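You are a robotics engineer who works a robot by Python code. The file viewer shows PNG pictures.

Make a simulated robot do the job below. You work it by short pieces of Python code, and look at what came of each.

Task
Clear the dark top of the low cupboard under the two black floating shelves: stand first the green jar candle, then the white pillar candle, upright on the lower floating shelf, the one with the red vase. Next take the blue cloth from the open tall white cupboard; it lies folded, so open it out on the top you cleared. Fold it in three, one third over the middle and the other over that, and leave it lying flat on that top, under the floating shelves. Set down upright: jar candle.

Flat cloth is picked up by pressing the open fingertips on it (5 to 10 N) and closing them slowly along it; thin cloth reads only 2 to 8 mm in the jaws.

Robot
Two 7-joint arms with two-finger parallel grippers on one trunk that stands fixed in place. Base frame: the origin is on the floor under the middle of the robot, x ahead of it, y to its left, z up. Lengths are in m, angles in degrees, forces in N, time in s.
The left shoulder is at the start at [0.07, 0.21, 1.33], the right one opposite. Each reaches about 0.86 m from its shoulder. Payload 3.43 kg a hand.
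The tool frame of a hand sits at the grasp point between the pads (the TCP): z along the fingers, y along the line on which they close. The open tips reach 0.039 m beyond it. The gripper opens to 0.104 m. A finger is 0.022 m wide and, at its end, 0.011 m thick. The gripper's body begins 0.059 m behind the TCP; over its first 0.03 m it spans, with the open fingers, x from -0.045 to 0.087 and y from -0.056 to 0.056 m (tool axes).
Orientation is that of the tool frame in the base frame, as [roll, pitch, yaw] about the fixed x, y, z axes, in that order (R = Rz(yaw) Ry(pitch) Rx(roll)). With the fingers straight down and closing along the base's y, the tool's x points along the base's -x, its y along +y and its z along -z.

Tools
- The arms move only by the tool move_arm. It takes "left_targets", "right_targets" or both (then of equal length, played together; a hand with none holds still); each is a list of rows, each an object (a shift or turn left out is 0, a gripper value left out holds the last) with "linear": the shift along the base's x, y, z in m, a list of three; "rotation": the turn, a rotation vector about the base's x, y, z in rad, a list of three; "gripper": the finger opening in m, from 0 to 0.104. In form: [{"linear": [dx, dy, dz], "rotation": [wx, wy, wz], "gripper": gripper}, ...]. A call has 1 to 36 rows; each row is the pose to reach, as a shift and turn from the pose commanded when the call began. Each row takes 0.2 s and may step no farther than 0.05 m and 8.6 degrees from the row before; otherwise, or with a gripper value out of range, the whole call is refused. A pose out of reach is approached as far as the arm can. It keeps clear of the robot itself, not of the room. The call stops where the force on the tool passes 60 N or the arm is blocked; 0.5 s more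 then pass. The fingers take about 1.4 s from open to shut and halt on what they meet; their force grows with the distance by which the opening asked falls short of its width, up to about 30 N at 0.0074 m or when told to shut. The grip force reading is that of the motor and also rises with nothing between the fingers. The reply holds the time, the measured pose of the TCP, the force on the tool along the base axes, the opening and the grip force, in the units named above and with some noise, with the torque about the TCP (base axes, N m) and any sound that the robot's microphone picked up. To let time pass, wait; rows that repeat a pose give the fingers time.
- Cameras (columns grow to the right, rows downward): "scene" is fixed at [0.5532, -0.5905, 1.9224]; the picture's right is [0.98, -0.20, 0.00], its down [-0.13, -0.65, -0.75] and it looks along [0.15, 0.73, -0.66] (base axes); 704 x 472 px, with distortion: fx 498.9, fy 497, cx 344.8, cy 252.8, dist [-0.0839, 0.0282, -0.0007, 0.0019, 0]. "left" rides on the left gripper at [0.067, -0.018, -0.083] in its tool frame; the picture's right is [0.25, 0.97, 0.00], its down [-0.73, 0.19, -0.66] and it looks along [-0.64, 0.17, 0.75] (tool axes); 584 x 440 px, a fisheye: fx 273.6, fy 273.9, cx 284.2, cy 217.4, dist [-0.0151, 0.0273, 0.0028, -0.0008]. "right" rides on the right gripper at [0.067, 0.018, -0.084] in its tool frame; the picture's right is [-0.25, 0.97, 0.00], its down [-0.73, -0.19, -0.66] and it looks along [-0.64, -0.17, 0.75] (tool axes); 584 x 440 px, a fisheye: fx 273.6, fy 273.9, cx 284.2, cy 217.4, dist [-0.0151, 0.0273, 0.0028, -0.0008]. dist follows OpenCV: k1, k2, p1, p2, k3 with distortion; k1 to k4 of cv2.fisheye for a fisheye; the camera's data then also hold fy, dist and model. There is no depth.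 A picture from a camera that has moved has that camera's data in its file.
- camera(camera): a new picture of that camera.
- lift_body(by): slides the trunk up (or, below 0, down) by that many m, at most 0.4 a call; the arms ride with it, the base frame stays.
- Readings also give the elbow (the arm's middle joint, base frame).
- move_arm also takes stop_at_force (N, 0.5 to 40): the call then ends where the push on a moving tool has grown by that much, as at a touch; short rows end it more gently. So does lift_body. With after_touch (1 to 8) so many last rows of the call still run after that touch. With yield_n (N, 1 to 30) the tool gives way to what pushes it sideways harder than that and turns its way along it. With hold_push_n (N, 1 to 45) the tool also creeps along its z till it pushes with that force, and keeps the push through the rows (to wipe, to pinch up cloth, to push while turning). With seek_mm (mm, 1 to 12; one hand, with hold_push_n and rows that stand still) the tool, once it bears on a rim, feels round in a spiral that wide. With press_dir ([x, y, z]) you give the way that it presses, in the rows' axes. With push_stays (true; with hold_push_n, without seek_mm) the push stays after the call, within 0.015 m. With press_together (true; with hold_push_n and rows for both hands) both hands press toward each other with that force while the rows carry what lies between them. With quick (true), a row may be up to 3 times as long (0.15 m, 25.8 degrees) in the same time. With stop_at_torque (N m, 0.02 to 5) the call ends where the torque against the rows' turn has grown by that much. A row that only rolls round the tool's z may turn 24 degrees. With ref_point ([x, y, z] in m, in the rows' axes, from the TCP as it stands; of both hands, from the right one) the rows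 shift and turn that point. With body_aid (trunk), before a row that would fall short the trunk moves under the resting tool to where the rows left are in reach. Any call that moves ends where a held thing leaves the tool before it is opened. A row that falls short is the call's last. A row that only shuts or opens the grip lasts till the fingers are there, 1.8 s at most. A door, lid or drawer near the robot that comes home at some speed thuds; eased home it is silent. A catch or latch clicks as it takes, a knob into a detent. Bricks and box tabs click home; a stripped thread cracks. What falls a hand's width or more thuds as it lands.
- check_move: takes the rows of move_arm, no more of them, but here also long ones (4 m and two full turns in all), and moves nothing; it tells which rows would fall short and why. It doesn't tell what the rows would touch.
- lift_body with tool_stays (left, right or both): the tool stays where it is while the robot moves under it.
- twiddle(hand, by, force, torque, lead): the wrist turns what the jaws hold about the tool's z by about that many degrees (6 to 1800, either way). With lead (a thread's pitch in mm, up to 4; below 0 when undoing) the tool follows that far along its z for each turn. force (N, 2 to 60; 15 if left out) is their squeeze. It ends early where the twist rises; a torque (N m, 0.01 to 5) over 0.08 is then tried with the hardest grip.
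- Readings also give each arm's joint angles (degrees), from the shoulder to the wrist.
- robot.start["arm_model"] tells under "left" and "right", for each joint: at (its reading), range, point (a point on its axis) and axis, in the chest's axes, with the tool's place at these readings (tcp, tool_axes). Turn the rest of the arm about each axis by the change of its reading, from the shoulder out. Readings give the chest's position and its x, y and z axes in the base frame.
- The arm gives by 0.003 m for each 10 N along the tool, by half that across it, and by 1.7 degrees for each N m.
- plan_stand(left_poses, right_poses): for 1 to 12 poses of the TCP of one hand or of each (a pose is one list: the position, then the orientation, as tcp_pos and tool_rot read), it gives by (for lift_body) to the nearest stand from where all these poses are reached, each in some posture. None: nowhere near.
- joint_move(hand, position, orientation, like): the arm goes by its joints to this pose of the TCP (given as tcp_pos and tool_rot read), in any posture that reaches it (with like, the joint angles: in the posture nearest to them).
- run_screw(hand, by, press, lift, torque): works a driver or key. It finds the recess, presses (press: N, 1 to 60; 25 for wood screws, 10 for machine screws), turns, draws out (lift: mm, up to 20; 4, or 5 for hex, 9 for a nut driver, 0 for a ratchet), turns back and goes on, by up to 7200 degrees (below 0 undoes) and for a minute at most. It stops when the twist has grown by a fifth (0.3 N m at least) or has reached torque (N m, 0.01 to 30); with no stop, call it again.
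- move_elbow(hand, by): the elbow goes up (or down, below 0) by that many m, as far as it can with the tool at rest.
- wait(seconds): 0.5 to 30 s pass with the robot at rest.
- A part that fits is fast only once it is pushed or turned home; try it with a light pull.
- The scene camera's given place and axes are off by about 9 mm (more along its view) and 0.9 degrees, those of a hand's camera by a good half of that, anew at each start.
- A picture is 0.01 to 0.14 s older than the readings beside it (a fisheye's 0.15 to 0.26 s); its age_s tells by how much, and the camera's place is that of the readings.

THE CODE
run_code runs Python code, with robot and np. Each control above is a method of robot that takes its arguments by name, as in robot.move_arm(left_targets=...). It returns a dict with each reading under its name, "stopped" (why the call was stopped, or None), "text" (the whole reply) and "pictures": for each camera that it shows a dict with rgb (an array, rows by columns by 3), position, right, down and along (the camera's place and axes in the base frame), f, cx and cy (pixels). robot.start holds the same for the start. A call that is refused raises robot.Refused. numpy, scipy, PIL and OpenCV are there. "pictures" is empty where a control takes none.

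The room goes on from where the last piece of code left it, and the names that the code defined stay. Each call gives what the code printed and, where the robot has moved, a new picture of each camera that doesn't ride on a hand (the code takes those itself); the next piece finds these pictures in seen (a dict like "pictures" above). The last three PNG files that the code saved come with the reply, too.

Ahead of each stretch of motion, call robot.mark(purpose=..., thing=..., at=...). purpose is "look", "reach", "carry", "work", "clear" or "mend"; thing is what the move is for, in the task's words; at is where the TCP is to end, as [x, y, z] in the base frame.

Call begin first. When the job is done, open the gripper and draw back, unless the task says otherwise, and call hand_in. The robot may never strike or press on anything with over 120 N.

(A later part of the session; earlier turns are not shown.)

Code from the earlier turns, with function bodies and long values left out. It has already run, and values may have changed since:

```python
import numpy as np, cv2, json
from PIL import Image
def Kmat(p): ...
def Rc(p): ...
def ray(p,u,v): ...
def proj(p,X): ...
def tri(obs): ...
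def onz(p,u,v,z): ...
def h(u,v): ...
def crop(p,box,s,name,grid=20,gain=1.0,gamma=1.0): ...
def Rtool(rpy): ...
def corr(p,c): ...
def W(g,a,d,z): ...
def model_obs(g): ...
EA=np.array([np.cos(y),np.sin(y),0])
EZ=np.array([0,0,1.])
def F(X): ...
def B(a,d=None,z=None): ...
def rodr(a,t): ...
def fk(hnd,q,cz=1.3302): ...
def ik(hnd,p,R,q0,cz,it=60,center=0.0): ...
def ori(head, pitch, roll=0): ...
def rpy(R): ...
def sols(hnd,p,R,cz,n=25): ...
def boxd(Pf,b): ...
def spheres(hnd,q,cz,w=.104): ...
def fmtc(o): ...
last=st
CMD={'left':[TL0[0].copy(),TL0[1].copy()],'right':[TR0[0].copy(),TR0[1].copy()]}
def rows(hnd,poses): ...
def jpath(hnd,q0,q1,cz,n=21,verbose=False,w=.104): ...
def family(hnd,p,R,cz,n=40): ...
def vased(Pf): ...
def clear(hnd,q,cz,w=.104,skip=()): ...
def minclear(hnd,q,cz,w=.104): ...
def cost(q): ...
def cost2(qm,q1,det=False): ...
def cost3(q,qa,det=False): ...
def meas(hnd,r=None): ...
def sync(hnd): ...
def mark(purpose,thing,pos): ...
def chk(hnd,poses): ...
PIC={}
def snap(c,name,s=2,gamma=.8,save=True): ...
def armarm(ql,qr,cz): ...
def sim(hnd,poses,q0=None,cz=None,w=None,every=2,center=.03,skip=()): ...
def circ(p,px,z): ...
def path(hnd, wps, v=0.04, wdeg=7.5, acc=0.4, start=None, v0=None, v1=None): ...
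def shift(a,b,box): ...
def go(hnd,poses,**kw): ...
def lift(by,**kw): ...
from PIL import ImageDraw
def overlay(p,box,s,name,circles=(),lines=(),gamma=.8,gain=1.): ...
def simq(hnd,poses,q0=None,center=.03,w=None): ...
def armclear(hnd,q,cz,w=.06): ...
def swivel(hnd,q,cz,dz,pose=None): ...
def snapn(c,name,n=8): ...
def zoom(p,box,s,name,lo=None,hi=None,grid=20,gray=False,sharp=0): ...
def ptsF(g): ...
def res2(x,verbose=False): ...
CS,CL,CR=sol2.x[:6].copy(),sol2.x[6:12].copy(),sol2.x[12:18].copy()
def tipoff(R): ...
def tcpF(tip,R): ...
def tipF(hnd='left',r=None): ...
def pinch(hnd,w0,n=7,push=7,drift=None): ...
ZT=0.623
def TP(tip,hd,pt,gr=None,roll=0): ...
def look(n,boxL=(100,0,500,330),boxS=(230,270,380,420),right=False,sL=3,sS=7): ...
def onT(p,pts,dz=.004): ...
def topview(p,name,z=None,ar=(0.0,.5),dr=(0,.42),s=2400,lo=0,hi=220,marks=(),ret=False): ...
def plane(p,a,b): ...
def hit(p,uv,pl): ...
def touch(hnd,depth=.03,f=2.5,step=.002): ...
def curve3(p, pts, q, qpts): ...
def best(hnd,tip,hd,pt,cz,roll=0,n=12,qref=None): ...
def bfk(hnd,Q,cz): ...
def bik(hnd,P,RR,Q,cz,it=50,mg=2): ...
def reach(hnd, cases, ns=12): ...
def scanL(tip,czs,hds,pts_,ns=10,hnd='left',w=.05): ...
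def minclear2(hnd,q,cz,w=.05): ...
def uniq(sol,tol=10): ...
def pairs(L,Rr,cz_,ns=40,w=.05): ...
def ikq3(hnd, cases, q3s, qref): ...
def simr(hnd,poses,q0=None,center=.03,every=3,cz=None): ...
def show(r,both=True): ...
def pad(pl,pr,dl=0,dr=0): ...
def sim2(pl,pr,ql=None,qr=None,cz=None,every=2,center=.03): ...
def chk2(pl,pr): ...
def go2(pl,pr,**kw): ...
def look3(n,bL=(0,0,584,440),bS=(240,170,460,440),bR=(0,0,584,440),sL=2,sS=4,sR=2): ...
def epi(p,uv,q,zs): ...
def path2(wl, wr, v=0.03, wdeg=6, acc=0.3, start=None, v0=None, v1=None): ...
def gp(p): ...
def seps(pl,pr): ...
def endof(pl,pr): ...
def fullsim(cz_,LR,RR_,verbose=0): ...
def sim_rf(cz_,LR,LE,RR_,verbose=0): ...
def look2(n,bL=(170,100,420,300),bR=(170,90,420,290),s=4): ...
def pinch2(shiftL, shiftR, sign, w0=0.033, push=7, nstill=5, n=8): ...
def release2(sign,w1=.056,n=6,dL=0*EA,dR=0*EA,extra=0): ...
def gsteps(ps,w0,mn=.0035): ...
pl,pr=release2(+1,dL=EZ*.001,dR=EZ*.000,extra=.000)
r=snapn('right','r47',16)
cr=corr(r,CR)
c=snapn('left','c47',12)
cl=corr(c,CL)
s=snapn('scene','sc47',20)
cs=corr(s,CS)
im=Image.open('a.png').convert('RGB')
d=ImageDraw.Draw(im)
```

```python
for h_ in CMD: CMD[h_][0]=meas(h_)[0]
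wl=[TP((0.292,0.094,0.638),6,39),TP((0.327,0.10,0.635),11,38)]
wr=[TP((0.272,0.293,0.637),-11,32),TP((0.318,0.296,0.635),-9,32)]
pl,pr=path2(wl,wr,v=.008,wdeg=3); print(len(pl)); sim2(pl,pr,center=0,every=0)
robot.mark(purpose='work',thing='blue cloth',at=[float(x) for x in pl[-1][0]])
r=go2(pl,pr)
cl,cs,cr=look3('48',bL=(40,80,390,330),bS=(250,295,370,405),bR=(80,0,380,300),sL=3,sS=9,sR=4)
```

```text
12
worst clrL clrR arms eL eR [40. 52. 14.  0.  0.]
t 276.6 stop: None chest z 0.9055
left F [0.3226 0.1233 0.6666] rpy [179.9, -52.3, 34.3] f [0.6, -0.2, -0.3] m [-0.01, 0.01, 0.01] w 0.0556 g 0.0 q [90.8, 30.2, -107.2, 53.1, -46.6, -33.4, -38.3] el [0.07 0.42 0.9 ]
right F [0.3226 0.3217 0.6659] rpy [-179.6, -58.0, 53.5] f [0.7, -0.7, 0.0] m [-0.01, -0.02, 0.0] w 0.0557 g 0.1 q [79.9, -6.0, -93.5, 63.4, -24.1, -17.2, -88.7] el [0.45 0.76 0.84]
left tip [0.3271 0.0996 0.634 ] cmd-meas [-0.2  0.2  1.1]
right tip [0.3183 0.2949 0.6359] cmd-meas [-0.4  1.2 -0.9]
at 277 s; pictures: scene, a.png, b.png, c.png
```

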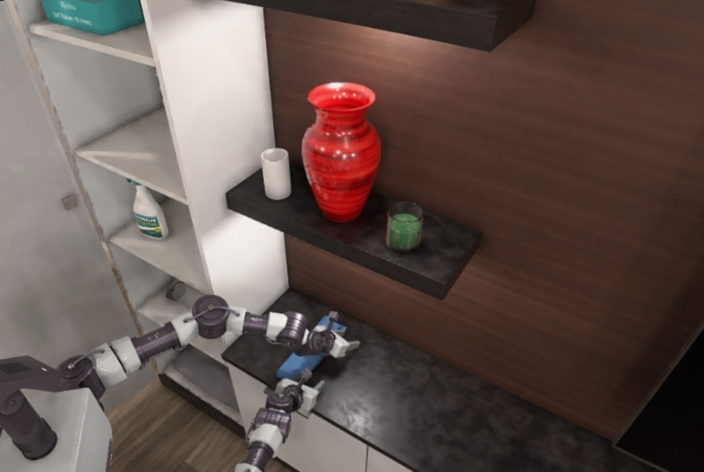

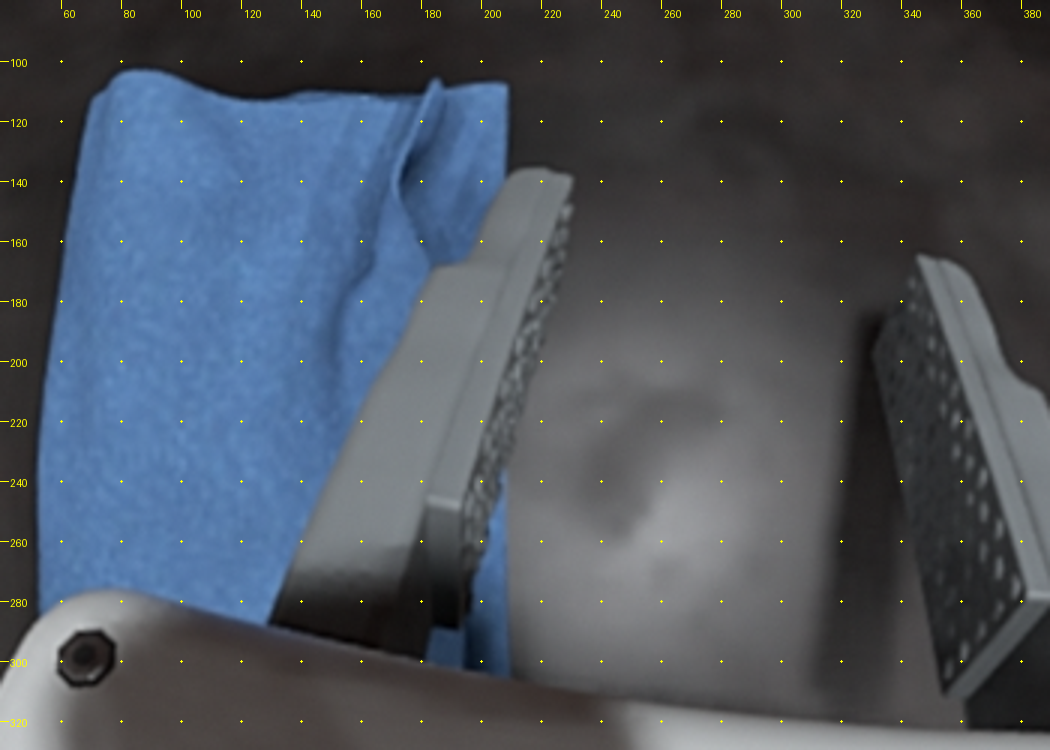

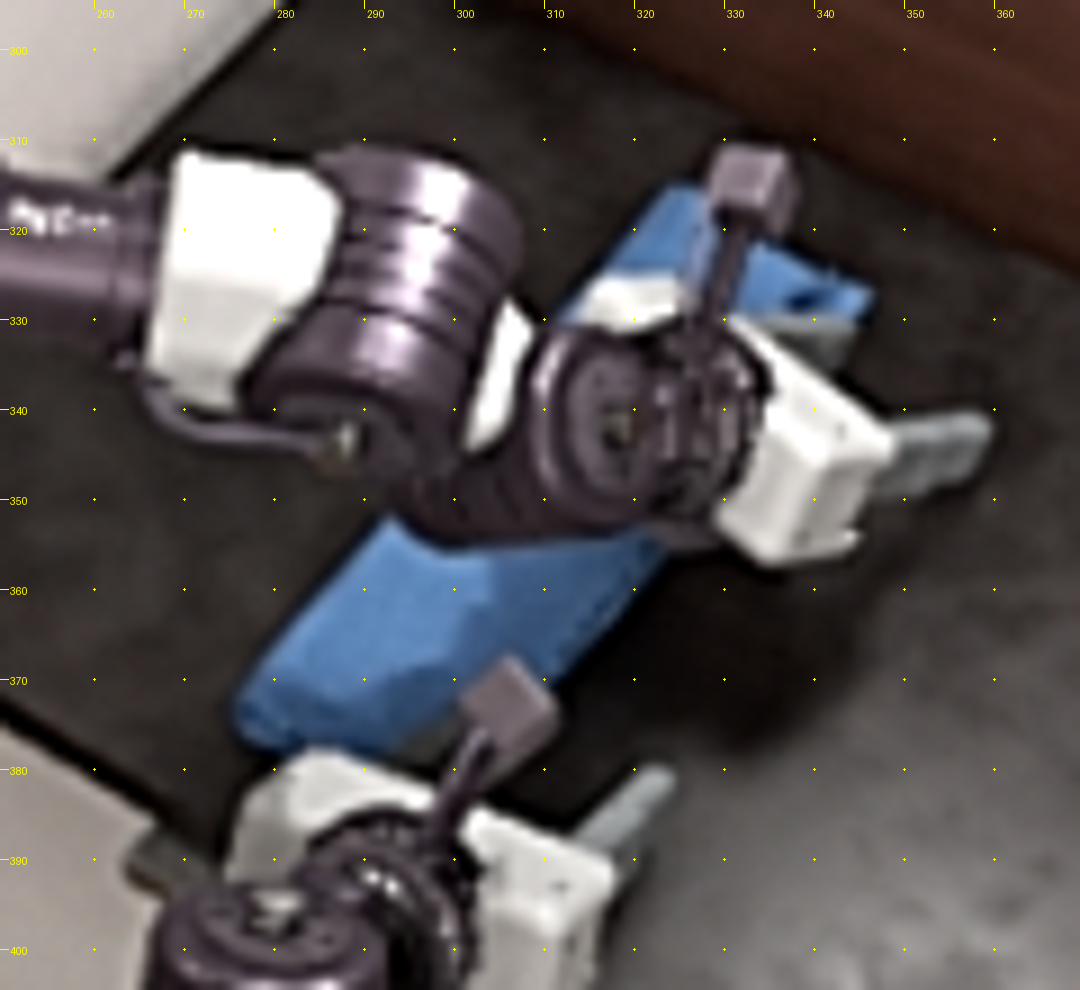

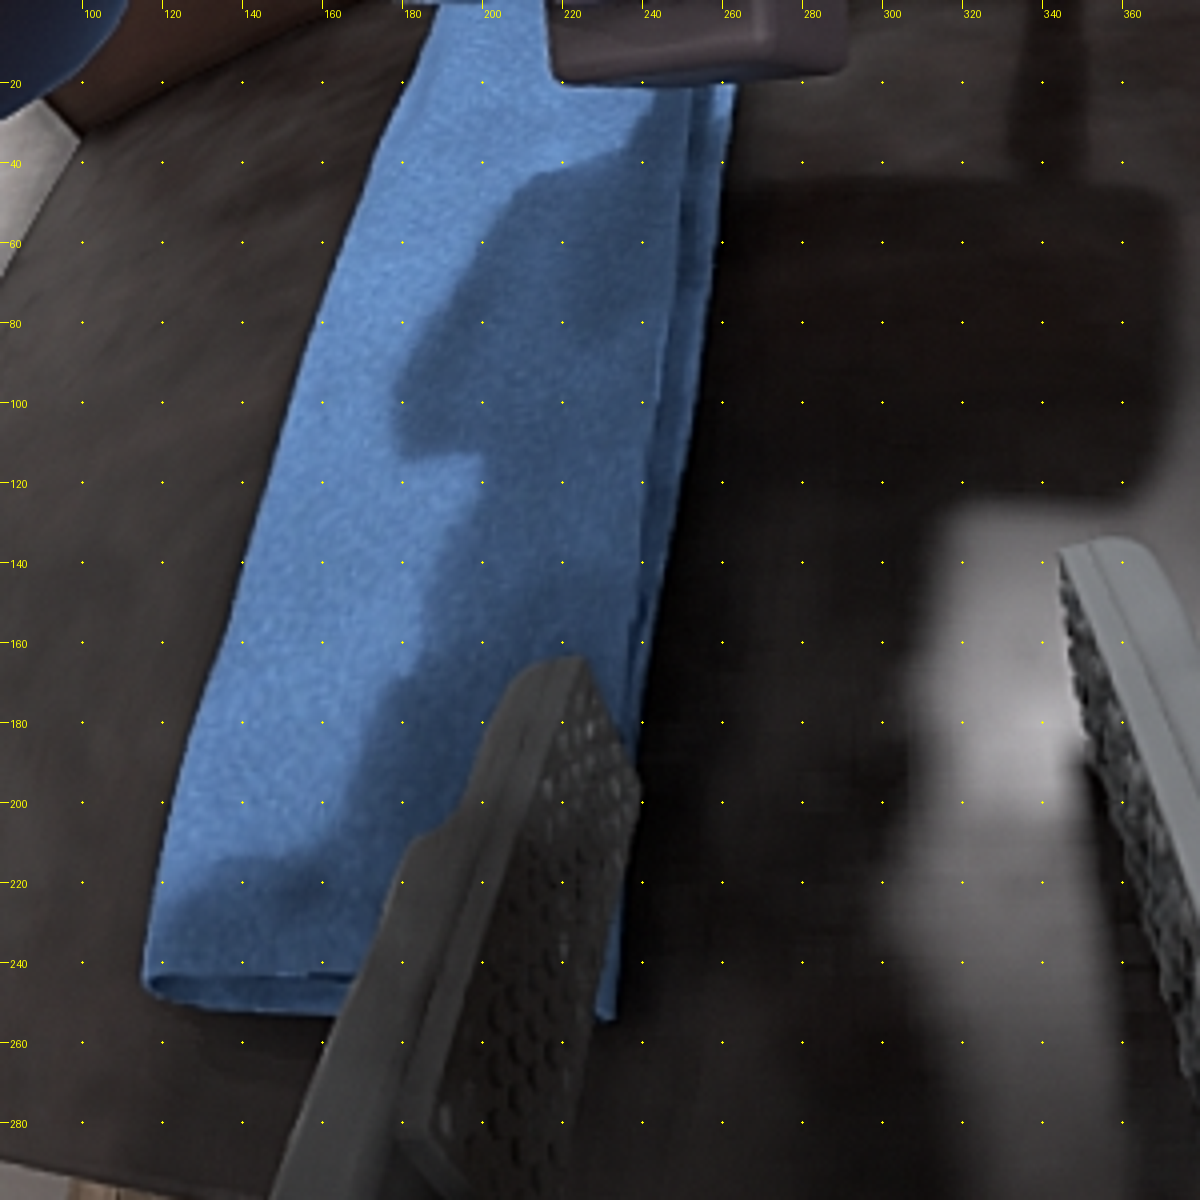

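```python
c=snapn('left','c48',12); cl=corr(c,CL); zoom(c,(120,90,240,220),8,'a.png',lo=20,hi=190,sharp=1,grid=10)
s=snapn('scene','sc48',16); cs=corr(s,CS); zoom(s,(318,310,352,338),26,'b.png',grid=5,sharp=1.2,lo=25,hi=200)
X,res=tri([(cl,185,105),(cs,342.3,324)]); print(F(X),res)
for dz in(.014,.024,.034): print(dz,onT(cl,[(185,105),(171,140),(182,168),(163,165),(150,190),(170,118),(208,107),(70,112),(85,102)],dz).tolist())
t,R=meas('left'); y=R[:,1]*np.sign(R[:,1]@EA); print([F(t+R@[-.0105,0,.032]+s_*y*last['left_width']/2).round(4).tolist() for s_ in(-1,1)])
```

```text
[0.2738 0.0623 0.6494] [array([ 0.5, -2.3]), array([-0.2,  0.3])]
0.014 [[0.271, 0.056], [0.266, 0.078], [0.273, 0.095], [0.263, 0.093], [0.257, 0.107], [0.263, 0.064], [0.285, 0.057], [0.194, 0.055], [0.204, 0.049]]
0.024 [[0.273, 0.062], [0.268, 0.083], [0.275, 0.098], [0.265, 0.097], [0.26, 0.109], [0.266, 0.07], [0.286, 0.063], [0.202, 0.062], [0.211, 0.056]]
0.034 [[0.275, 0.069], [0.271, 0.088], [0.277, 0.102], [0.268, 0.101], [0.263, 0.112], [0.269, 0.076], [0.287, 0.07], [0.21, 0.068], [0.218, 0.063]]
[[0.2988, 0.0996, 0.6387], [0.3535, 0.1099, 0.6388]]
at 277 s; pictures: a.png, b.png
```

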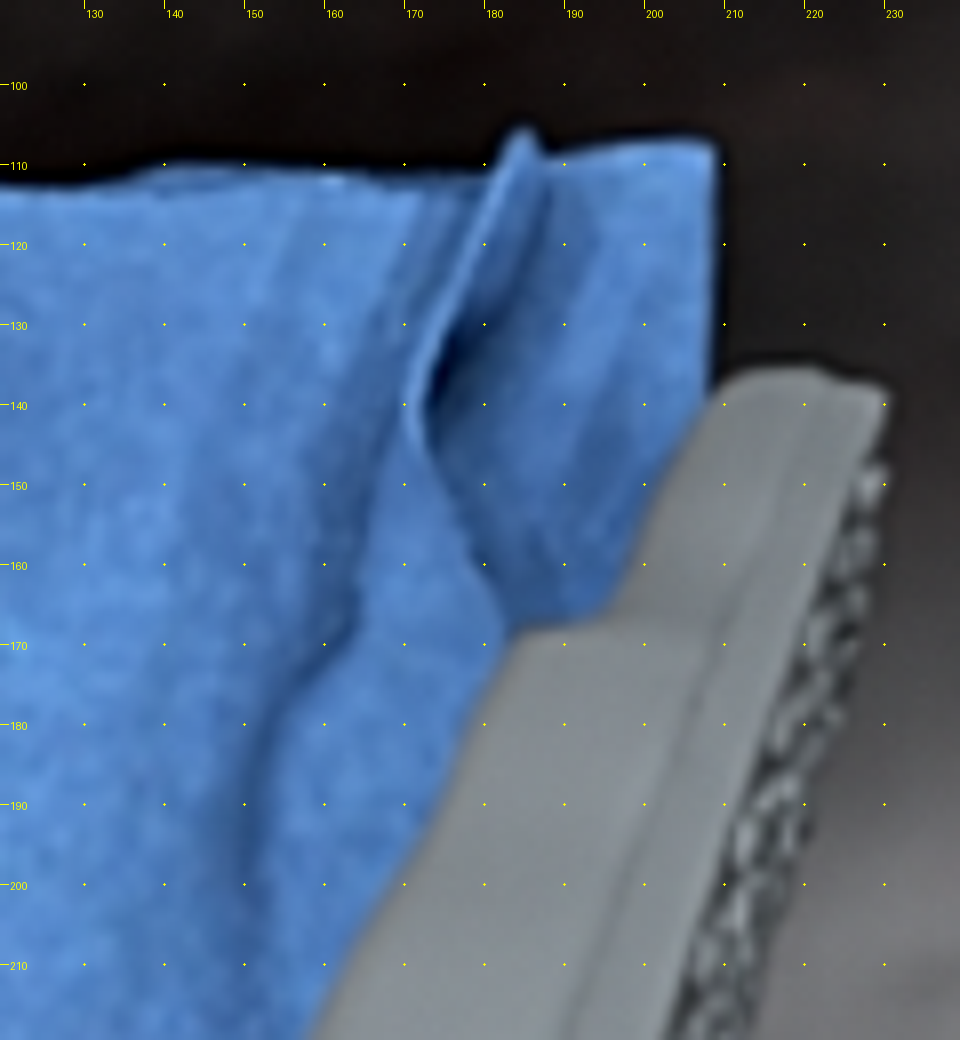

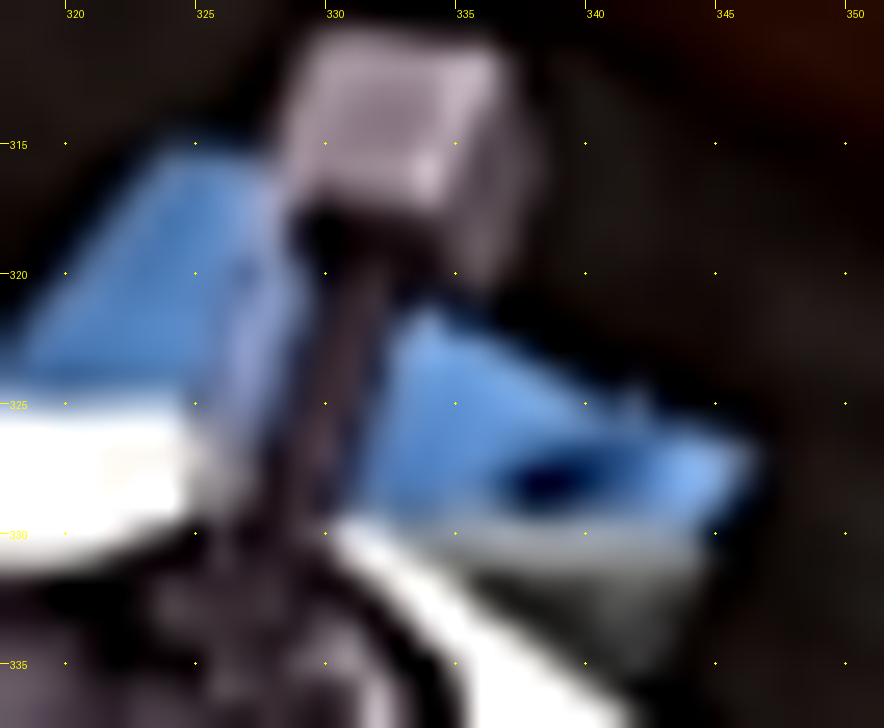

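```python
for h_ in CMD: CMD[h_][0]=meas(h_)[0]
pl=path('left',[TP((0.318,0.094,0.657),10,38,.056),TP((0.27,0.076,0.668),4,39,.048),TP((0.2315,0.066,0.657),0,40,.041),TP((0.2315,0.065,0.643),0,40,.041)],v=.016,wdeg=4,v1=.3)
pl=gsteps(pl,.056)
R0=pl[-1][1]
for s_,w in ((.25,.045),(.5,.049),(.75,.053),(1,.057)):
    pl.append((B(tcpF(np.array([0.2315+.008*s_,0.065,0.643-.014*s_]),R0)),R0,w))
pr=path('right',[TP((0.322,0.305,0.66),-9,32),TP((0.33,0.33,0.70),-12,34)],v=.012)
a_,b_=pad(pl,pr); print(len(a_),[g for p,R,g in a_]); sim2(a_,b_,center=0,every=0)
robot.mark(purpose='work',thing='blue cloth',at=[float(x) for x in pl[-1][0]])
r=go2(a_,b_)
r=touch('left',.012,4.0,.002); print(tipF())
cl,cs,cr=look3('49',bL=(140,90,420,330),bS=(250,295,370,405),bR=(80,0,380,300),sL=4,sS=9,sR=4)
```

```text
14 [None, None, None, 0.052159484806638345, 0.052159484806638345, 0.0477179831634534, 0.0477179831634534, 0.041, 0.041, 0.041, 0.045, 0.049, 0.053, 0.057]
worst clrL clrR arms eL eR [22. 57. 26.  0.  0.]
t 279.9 stop: None chest z 0.9058
left F [0.2383 0.0884 0.664 ] rpy [180.0, -50.0, 45.1] f [1.0, 1.3, 0.5] m [0.02, 0.02, 0.04] w 0.0564 g 0.0 q [90.9, 34.9, -107.2, 49.5, -51.2, -32.1, -34.4] el [0.04 0.41 0.9 ]
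right F [0.3355 0.3563 0.7315] rpy [-179.6, -56.2, 56.6] f [0.4, -0.7, -0.8] m [0.0, -0.04, 0.0] w 0.0557 g 0.0 q [86.9, 0.9, -88.8, 75.2, -34.4, -16.3, -83.0] el [0.49 0.79 0.89]
left tip [0.2382 0.0656 0.6305] cmd-meas [ 1.2 -0.6 -1.5]
right tip [0.3299 0.3306 0.7007] cmd-meas [-0.1 -0.7 -0.6]
t 281.4 stop: stopped in row 5 (left hand): the force on the tool changed by as much as was asked; the commanded pose now lies on the row's line, as far along as the tool got chest z 0.9058
left F [0.2391 0.0872 0.66  ] rpy [179.9, -50.0, 45.1] f [0.5, -0.3, 1.4] m [0.0, -0.02, -0.02] w 0.0564 g 0.0 q [90.4, 34.7, -107.3, 48.7, -50.4, -31.9, -34.8] el [0.05 0.41 0.9 ]
right F [0.3354 0.3564 0.7315] rpy [-179.6, -56.2, 56.5] f [0.5, -0.5, 0.2] m [-0.01, -0.01, 0.02] w 0.0557 g 0.1 q [86.8, 0.9, -88.8, 75.2, -34.3, -16.3, -83.0] el [0.49 0.79 0.89]
cmd-meas [0. 0. 0.] [ 0.   0.  -0.2]
[0.2391 0.0644 0.6265]
at 281 s; pictures: scene, a.png, b.png, c.png
```

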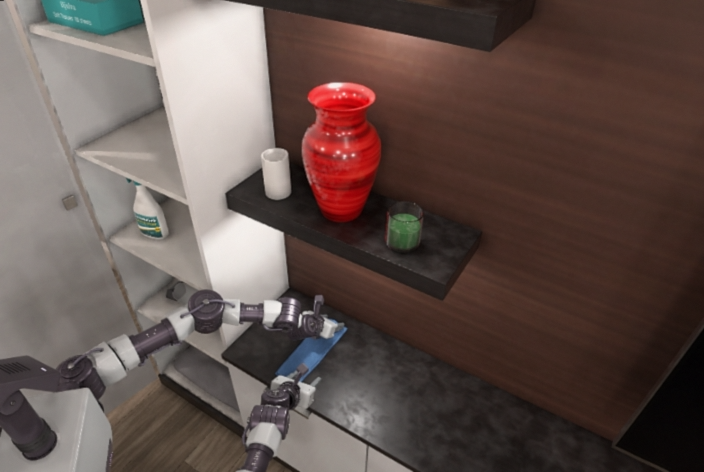

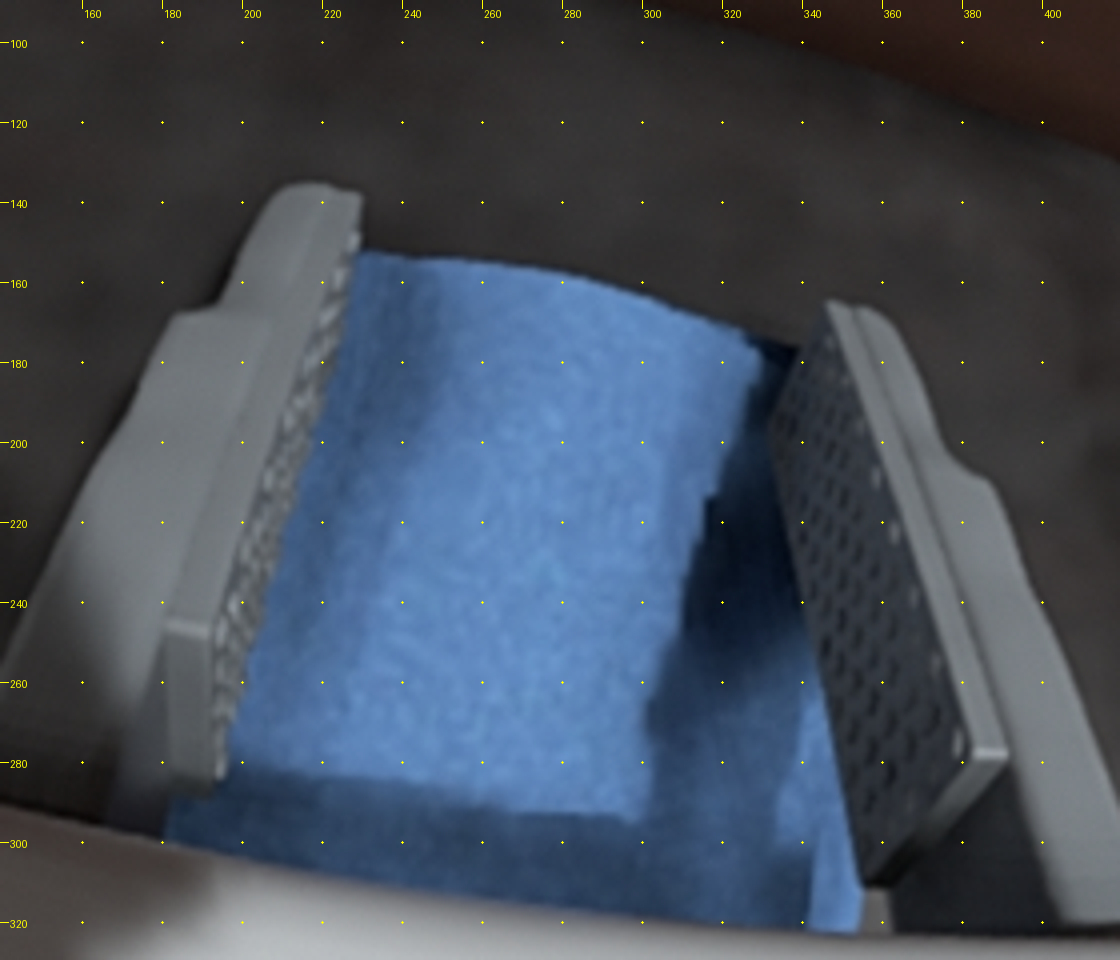

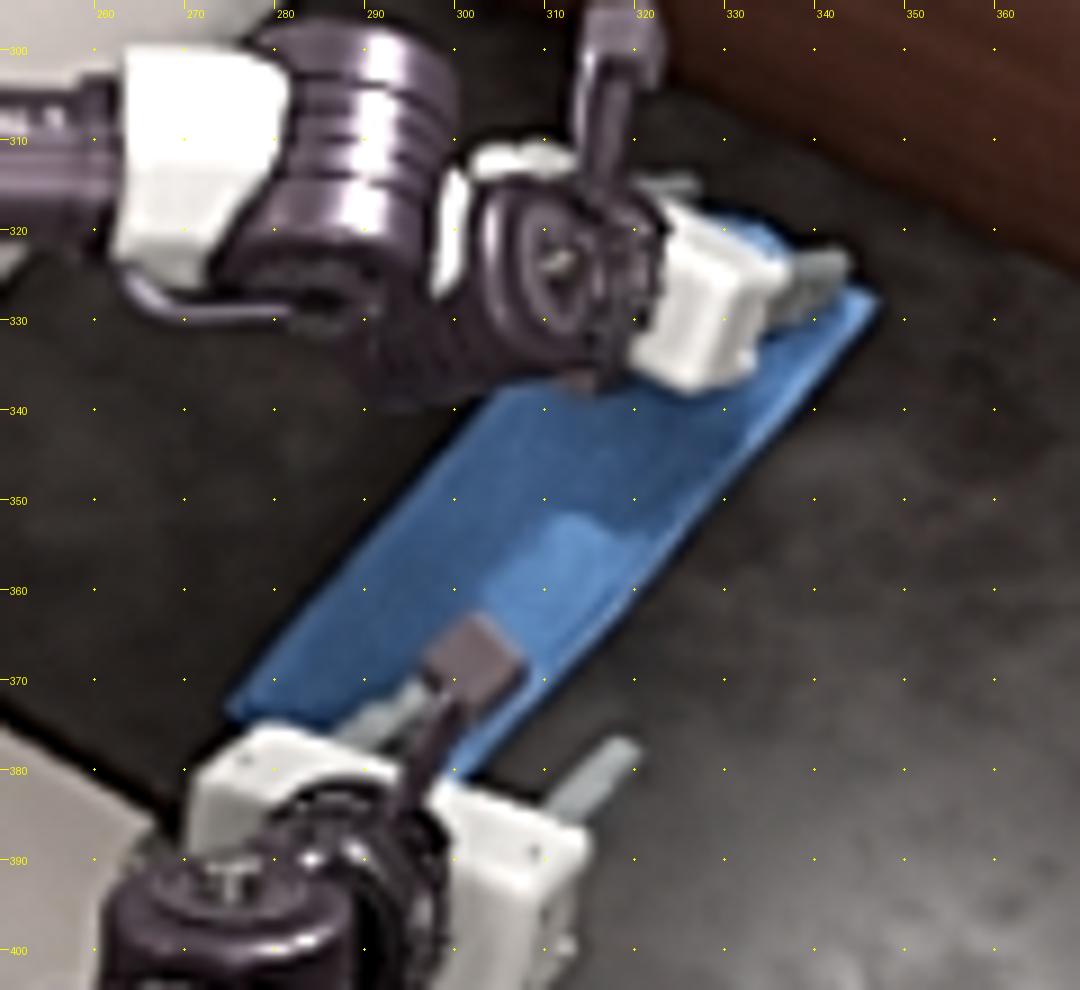

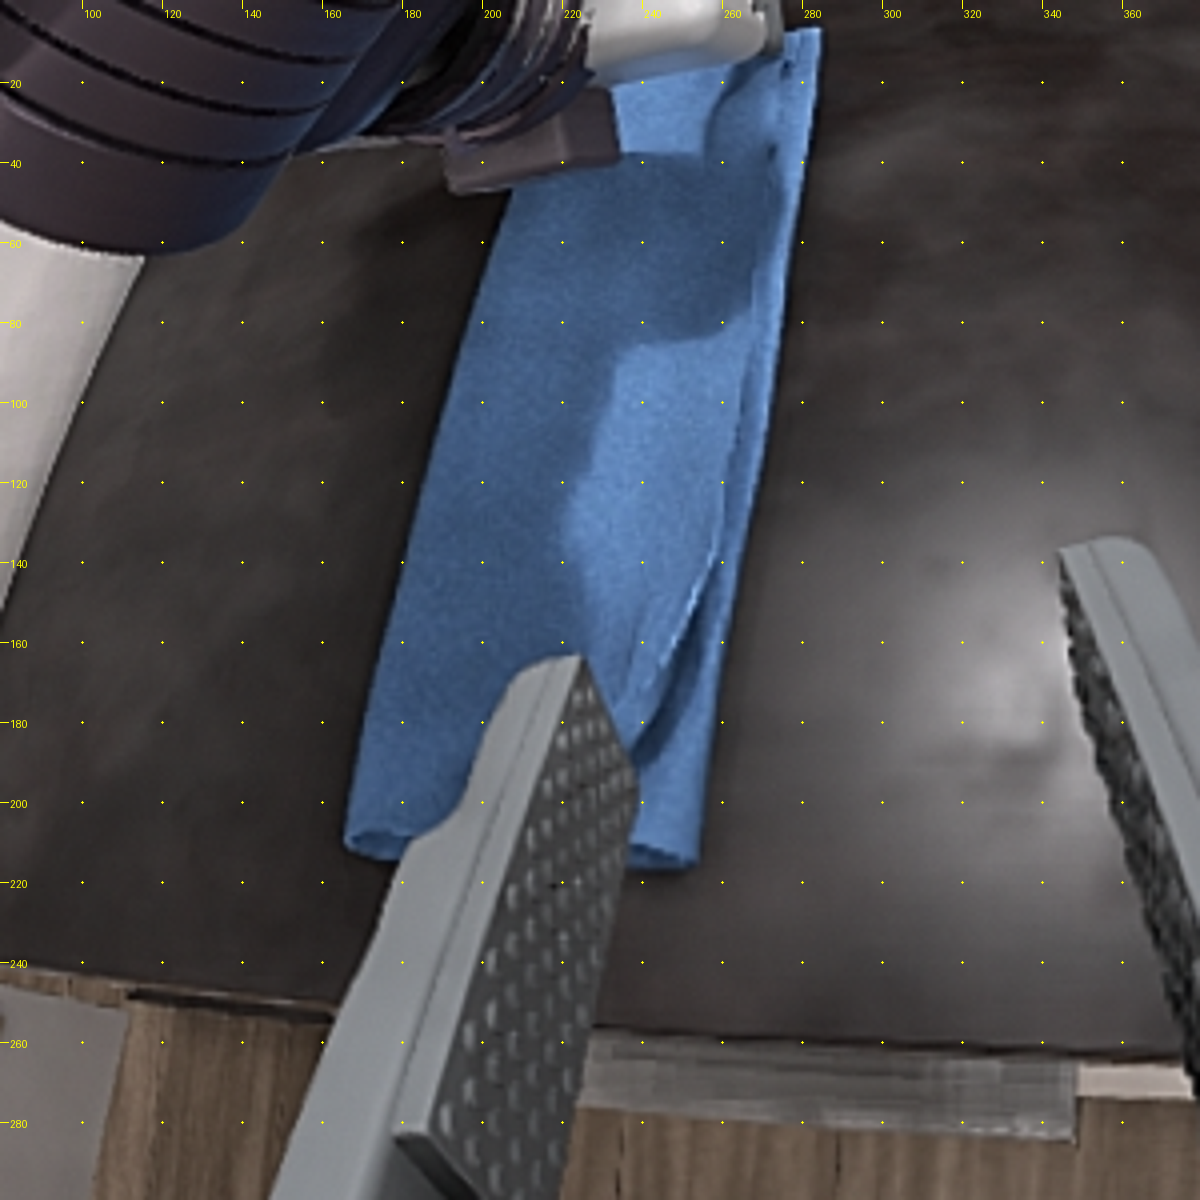

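```python
CMD['left'][0]=meas('left')[0]
for end in (TP((0.17,0.30,0.80),0,38),TP((0.16,0.31,0.78),-5,35),TP((0.18,0.30,0.80),10,35)):
    pl=path('left',[TP((0.238,0.07,0.66),0,40),TP((0.215,0.17,0.74),0,39),end],v=.032)
    a_,b_=pad(pl,[]) if False else (pl,[(CMD['right'][0],CMD['right'][1],None)]*len(pl))
    ql,qr=sim2(a_,b_,center=0,every=0); print(ql.round(0),F(fk('left',ql,.9058)[2][3]))
```

```text
worst clrL clrR arms eL eR [ 11. 125.  68.   0.   0.]
[ 139.   30. -140.  124.  -82.  -19.   36.] [-0.0047  0.4852  1.1304]
worst clrL clrR arms eL eR [ 11. 125.  68.   3.   0.]
[ 137.   23. -145.  127.  -82.  -19.   50.] [0.0389 0.4979 1.1331]
worst clrL clrR arms eL eR [ 11. 125.  68.   0.   0.]
[ 138.   37. -137.  129.  -82.  -28.   29.] [-0.0338  0.4694  1.1134]
at 281 s; pictures: none, as the robot has not moved
```

```python
for h_ in CMD: CMD[h_][0]=meas(h_)[0]
pl=path('left',[TP((0.238,0.068,0.66),0,40),TP((0.225,0.12,0.76),-2,34)],v=.025)
pr=path('right',[TP((0.285,0.322,0.695),-12,33),TP((0.255,0.315,0.675),-12,32)],v=.016)
a_,b_=pad(pl,pr,0,2); sim2(a_,b_,center=0,every=2)
robot.mark(purpose='reach',thing='blue cloth',at=[float(x) for x in pr[-1][0]])
r=go2(a_,b_)
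cl,cs,cr=look3('50',bL=(140,60,440,330),bS=(250,295,370,405),bR=(170,0,400,290),sL=4,sS=9,sR=4)
```

```text
0 L [0.239 0.065 0.636] [  91.   34. -107.   47.  -51.  -31.  -36.] e0 c30 R [0.33  0.331 0.701] [ 87.   0. -89.  74. -34. -15. -83.] e0 c126 arms 77
2 L [0.237 0.072 0.679] [  96.   36. -106.   53.  -57.  -34.  -33.] e0 c23 R [0.325 0.33  0.701] [ 87.  -0. -89.  74. -34. -16. -83.] e0 c126 arms 83
4 L [0.232 0.092 0.724] [ 100.   38. -104.   63.  -65.  -39.  -26.] e0 c16 R [0.301 0.325 0.698] [ 86.  -2. -89.  74. -34. -18. -82.] e0 c121 arms 70
6 L [0.226 0.115 0.754] [ 103.   40. -103.   71.  -74.  -43.  -18.] e0 c14 R [0.275 0.32  0.691] [ 85.  -5. -90.  74. -32. -21. -82.] e0 c112 arms 46
8 L [0.225 0.12  0.76 ] [ 104.   40. -102.   72.  -76.  -44.  -16.] e0 c14 R [0.258 0.316 0.678] [ 83.  -7. -91.  73. -30. -23. -83.] e0 c98 arms 46
9 L [0.225 0.12  0.76 ] [ 104.   40. -102.   72.  -76.  -44.  -16.] e0 c14 R [0.255 0.315 0.675] [ 83.  -7. -91.  73. -30. -23. -83.] e0 c94 arms 46
worst clrL clrR arms eL eR [14. 94. 44.  0.  0.]
t 283.6 stop: None chest z 0.9058
left F [0.2248 0.1461 0.789 ] rpy [-179.9, -56.2, 46.9] f [-0.2, 0.1, 0.4] m [-0.01, 0.02, -0.01] w 0.0564 g 0.0 q [103.3, 40.3, -100.9, 73.3, -77.7, -44.9, -15.5] el [0.01 0.41 0.97]
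right F [0.2601 0.3413 0.7038] rpy [-179.7, -57.9, 56.6] f [0.2, -0.1, -0.3] m [0.04, -0.02, 0.01] w 0.0557 g 0.1 q [83.1, -6.9, -90.9, 74.1, -30.0, -23.8, -82.7] el [0.44 0.76 0.86]
left tip [0.2238 0.1198 0.7582] cmd-meas [1.1 0.1 1.9]
right tip [0.2543 0.3147 0.6738] cmd-meas [0.6 0.3 1.2]
at 284 s; pictures: scene, a.png, b.png, c.png
```

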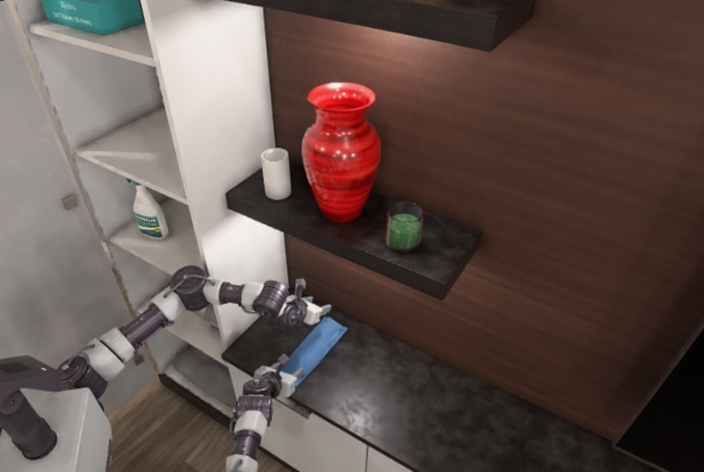

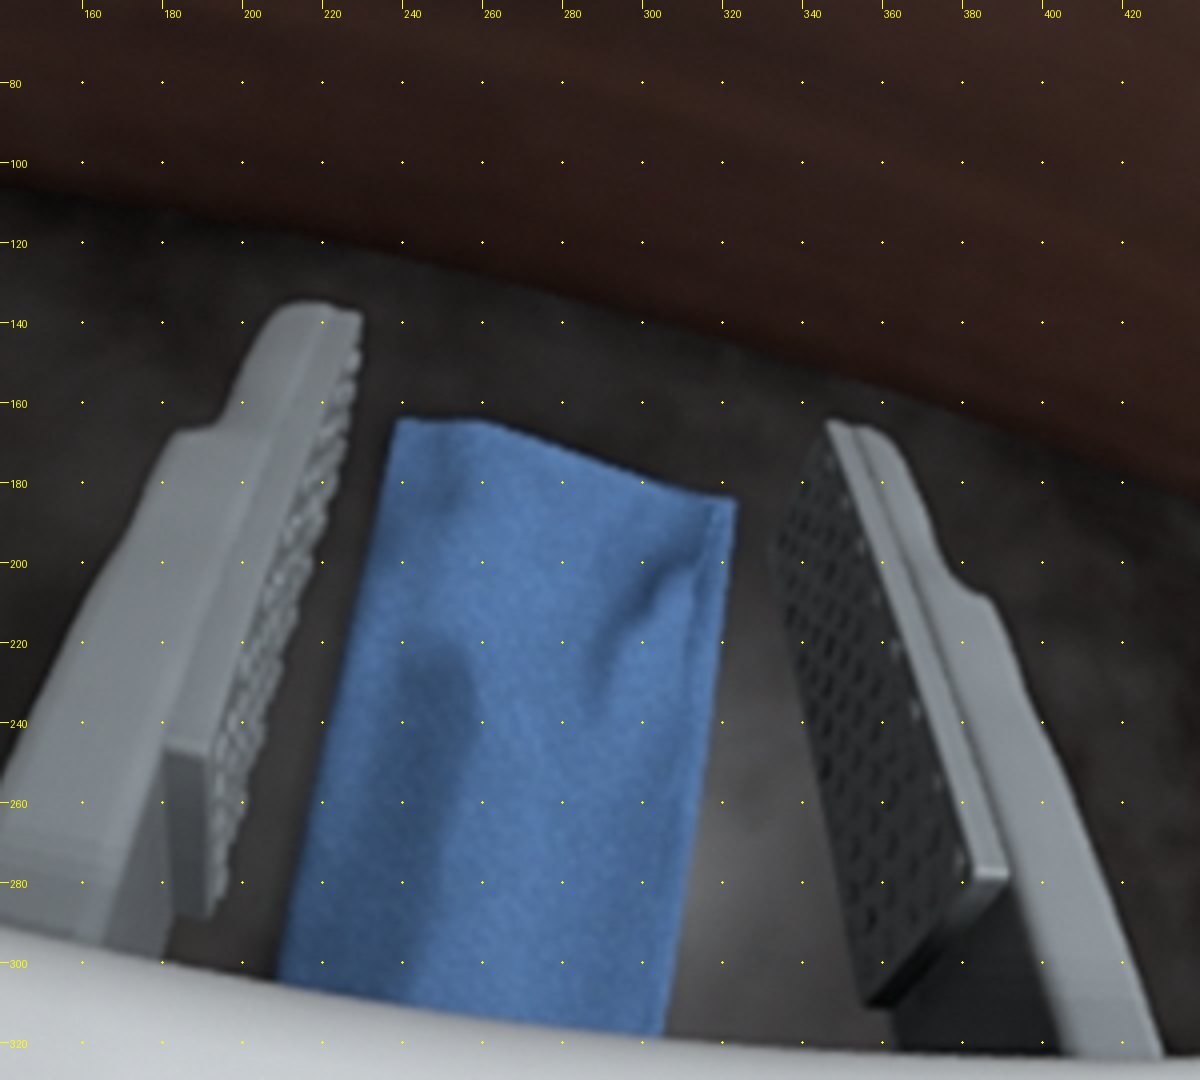

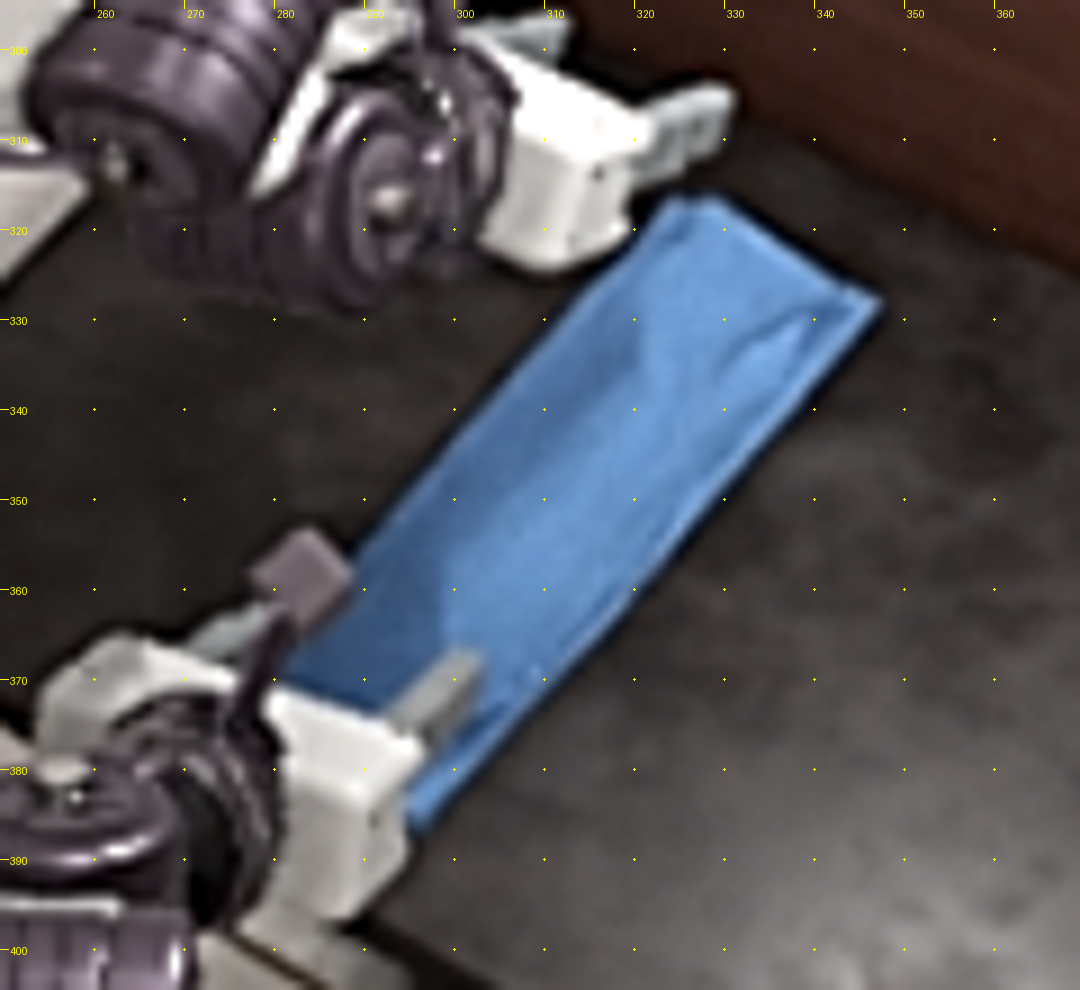

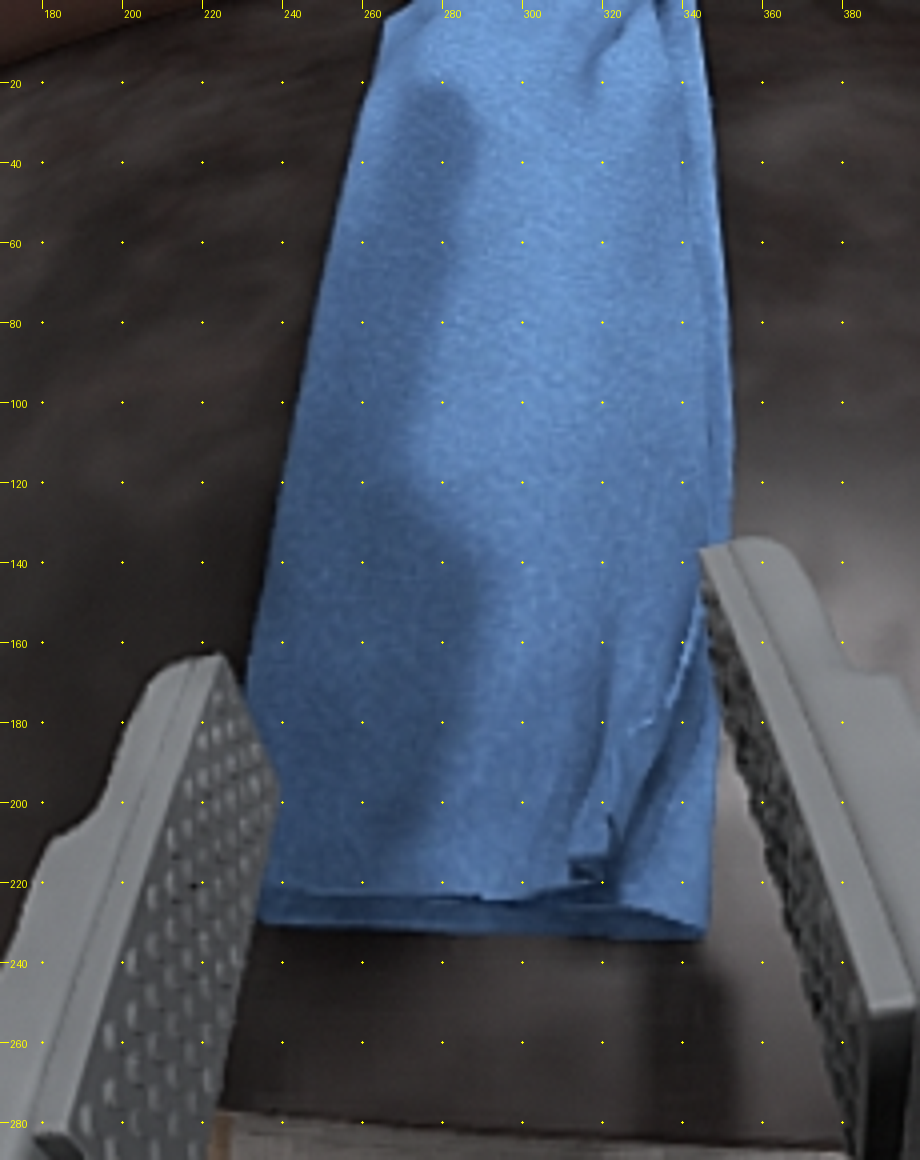

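```python
r=snapn('right','r50',16); cr=corr(r,CR); zoom(r,(280,140,360,245),11,'a.png',lo=30,hi=170,sharp=1.2,grid=10,gray=True)
for dz in(.012,.022,.032): print(dz,onT(cr,[(312,215),(322,218),(324,190),(332,178),(344,155),(310,222),(346,233),(234,229)],dz).tolist())
cr49=corr(PIC['r49'],CR)
for uv in[(344,155),(338,170),(331,181)]:
    print(uv,[(z,proj(cr49,onz(cr,*uv,z))[0].round(0).tolist()) for z in(.638,.648,.658)])
t,R=meas('right'); y=R[:,1]*np.sign(R[:,1]@EA); print([F(t+R@[-.0105,0,.032]+s_*y*last['right_width']/2).round(4).tolist() for s_ in(-1,1)])
```

```text
0.012 [[0.263, 0.326], [0.269, 0.328], [0.27, 0.308], [0.275, 0.3], [0.283, 0.282], [0.262, 0.33], [0.285, 0.337], [0.21, 0.337]]
0.022 [[0.264, 0.329], [0.27, 0.33], [0.271, 0.312], [0.276, 0.304], [0.283, 0.288], [0.263, 0.333], [0.285, 0.339], [0.214, 0.339]]
0.032 [[0.265, 0.331], [0.271, 0.333], [0.272, 0.316], [0.276, 0.309], [0.283, 0.293], [0.264, 0.336], [0.285, 0.341], [0.219, 0.341]]
(344, 155) [(0.638, [253.0, 154.0]), (0.648, [249.0, 155.0]), (0.658, [244.0, 155.0])]
(338, 170) [(0.638, [247.0, 167.0]), (0.648, [243.0, 167.0]), (0.658, [238.0, 167.0])]
(331, 181) [(0.638, [241.0, 176.0]), (0.648, [236.0, 176.0]), (0.658, [231.0, 176.0])]
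[[0.2283, 0.3261, 0.678], [0.2827, 0.3145, 0.6778]]
at 284 s; pictures: a.png
```

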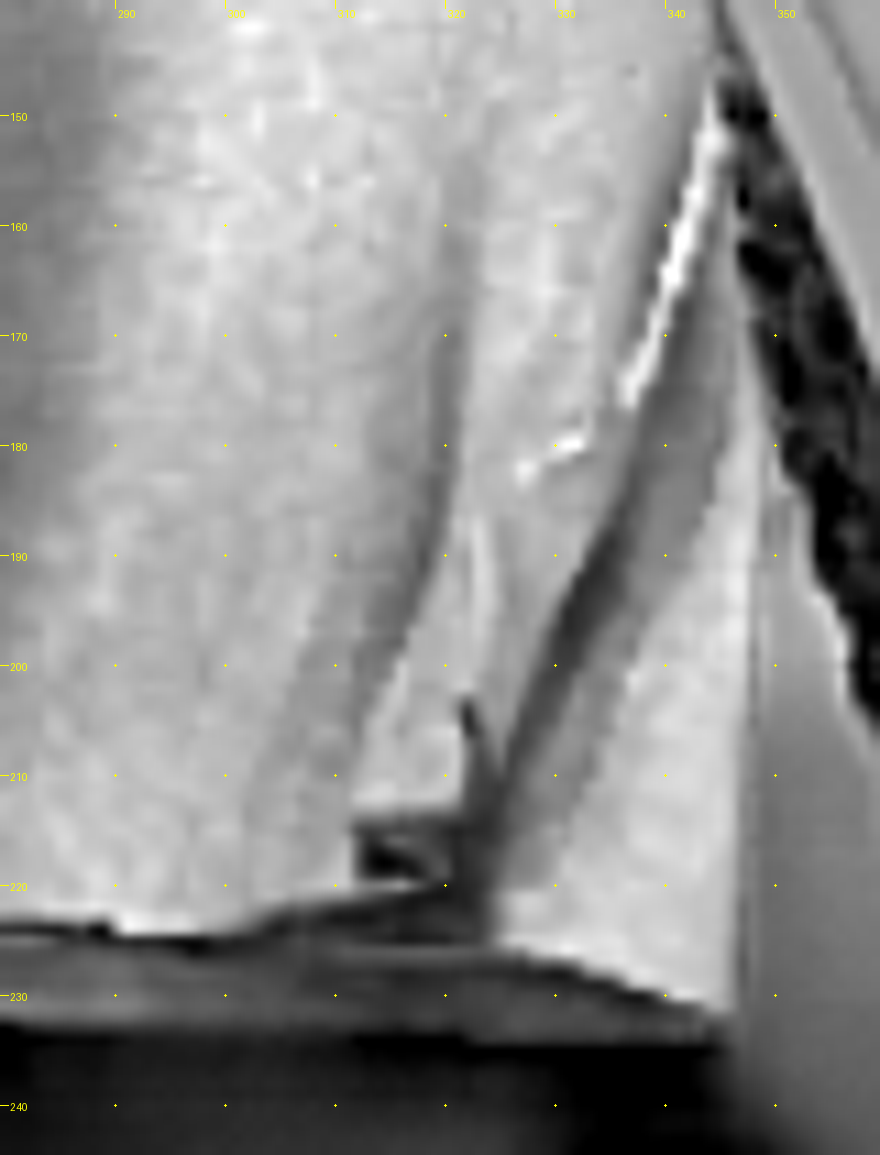

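```python
CMD['right'][0]=meas('right')[0]
pr=path('right',[TP((0.272,0.309,0.650),-11,32),TP((0.283,0.3075,0.637),-10,32),TP((0.310,0.3075,0.632),-10,32)],v=.009)
robot.mark(purpose='work',thing='blue cloth',at=[float(x) for x in pr[-1][0]])
r=go('right',pr)
r=touch('right',.012,4.0,.002); print(tipF('right'))
r=snapn('right','r51',6); zoom(r,(100,100,300,290),5,'a.png',lo=10,hi=190,sharp=.8)
```

```text
t 286.1 stop: None chest z 0.9058
left F [0.225  0.1462 0.7889] rpy [-179.8, -56.2, 46.9] f [-0.8, 0.6, -0.2] m [0.03, 0.02, 0.04] w 0.0564 g 0.0 q [103.3, 40.3, -100.9, 73.3, -77.7, -44.9, -15.5] el [0.01 0.41 0.97]
right F [0.3146 0.3351 0.6631] rpy [-179.6, -58.0, 54.7] f [-0.2, 0.3, 0.2] m [-0.03, -0.03, 0.0] w 0.0557 g 0.1 q [79.5, -4.1, -94.1, 67.9, -23.5, -18.7, -88.4] el [0.45 0.77 0.84]
cmd-meas [ 0.1104 -0.7313 -1.1046] [-0.1 -0.2 -0.2]
t 287.8 stop: stopped in row 6 (right hand): the force on the tool changed by as much as was asked; the commanded pose now lies on the row's line, as far along as the tool got chest z 0.9058
left F [0.225  0.1462 0.7888] rpy [-179.8, -56.2, 46.9] f [-0.3, -0.4, 0.0] m [-0.02, -0.01, 0.0] w 0.0564 g 0.1 q [103.3, 40.3, -100.9, 73.2, -77.7, -44.9, -15.5] el [0.01 0.41 0.97]
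right F [0.3142 0.3355 0.6566] rpy [-179.4, -58.3, 54.4] f [1.2, 0.0, 1.1] m [0.03, 0.0, 0.0] w 0.0557 g 0.0 q [78.8, -4.3, -94.5, 67.4, -22.7, -18.6, -88.9] el [0.45 0.77 0.83]
cmd-meas [0. 0. 0.] [-0.4 -0.1 -0.1]
[0.3092 0.3085 0.6267]
at 288 s; pictures: scene, a.png
```

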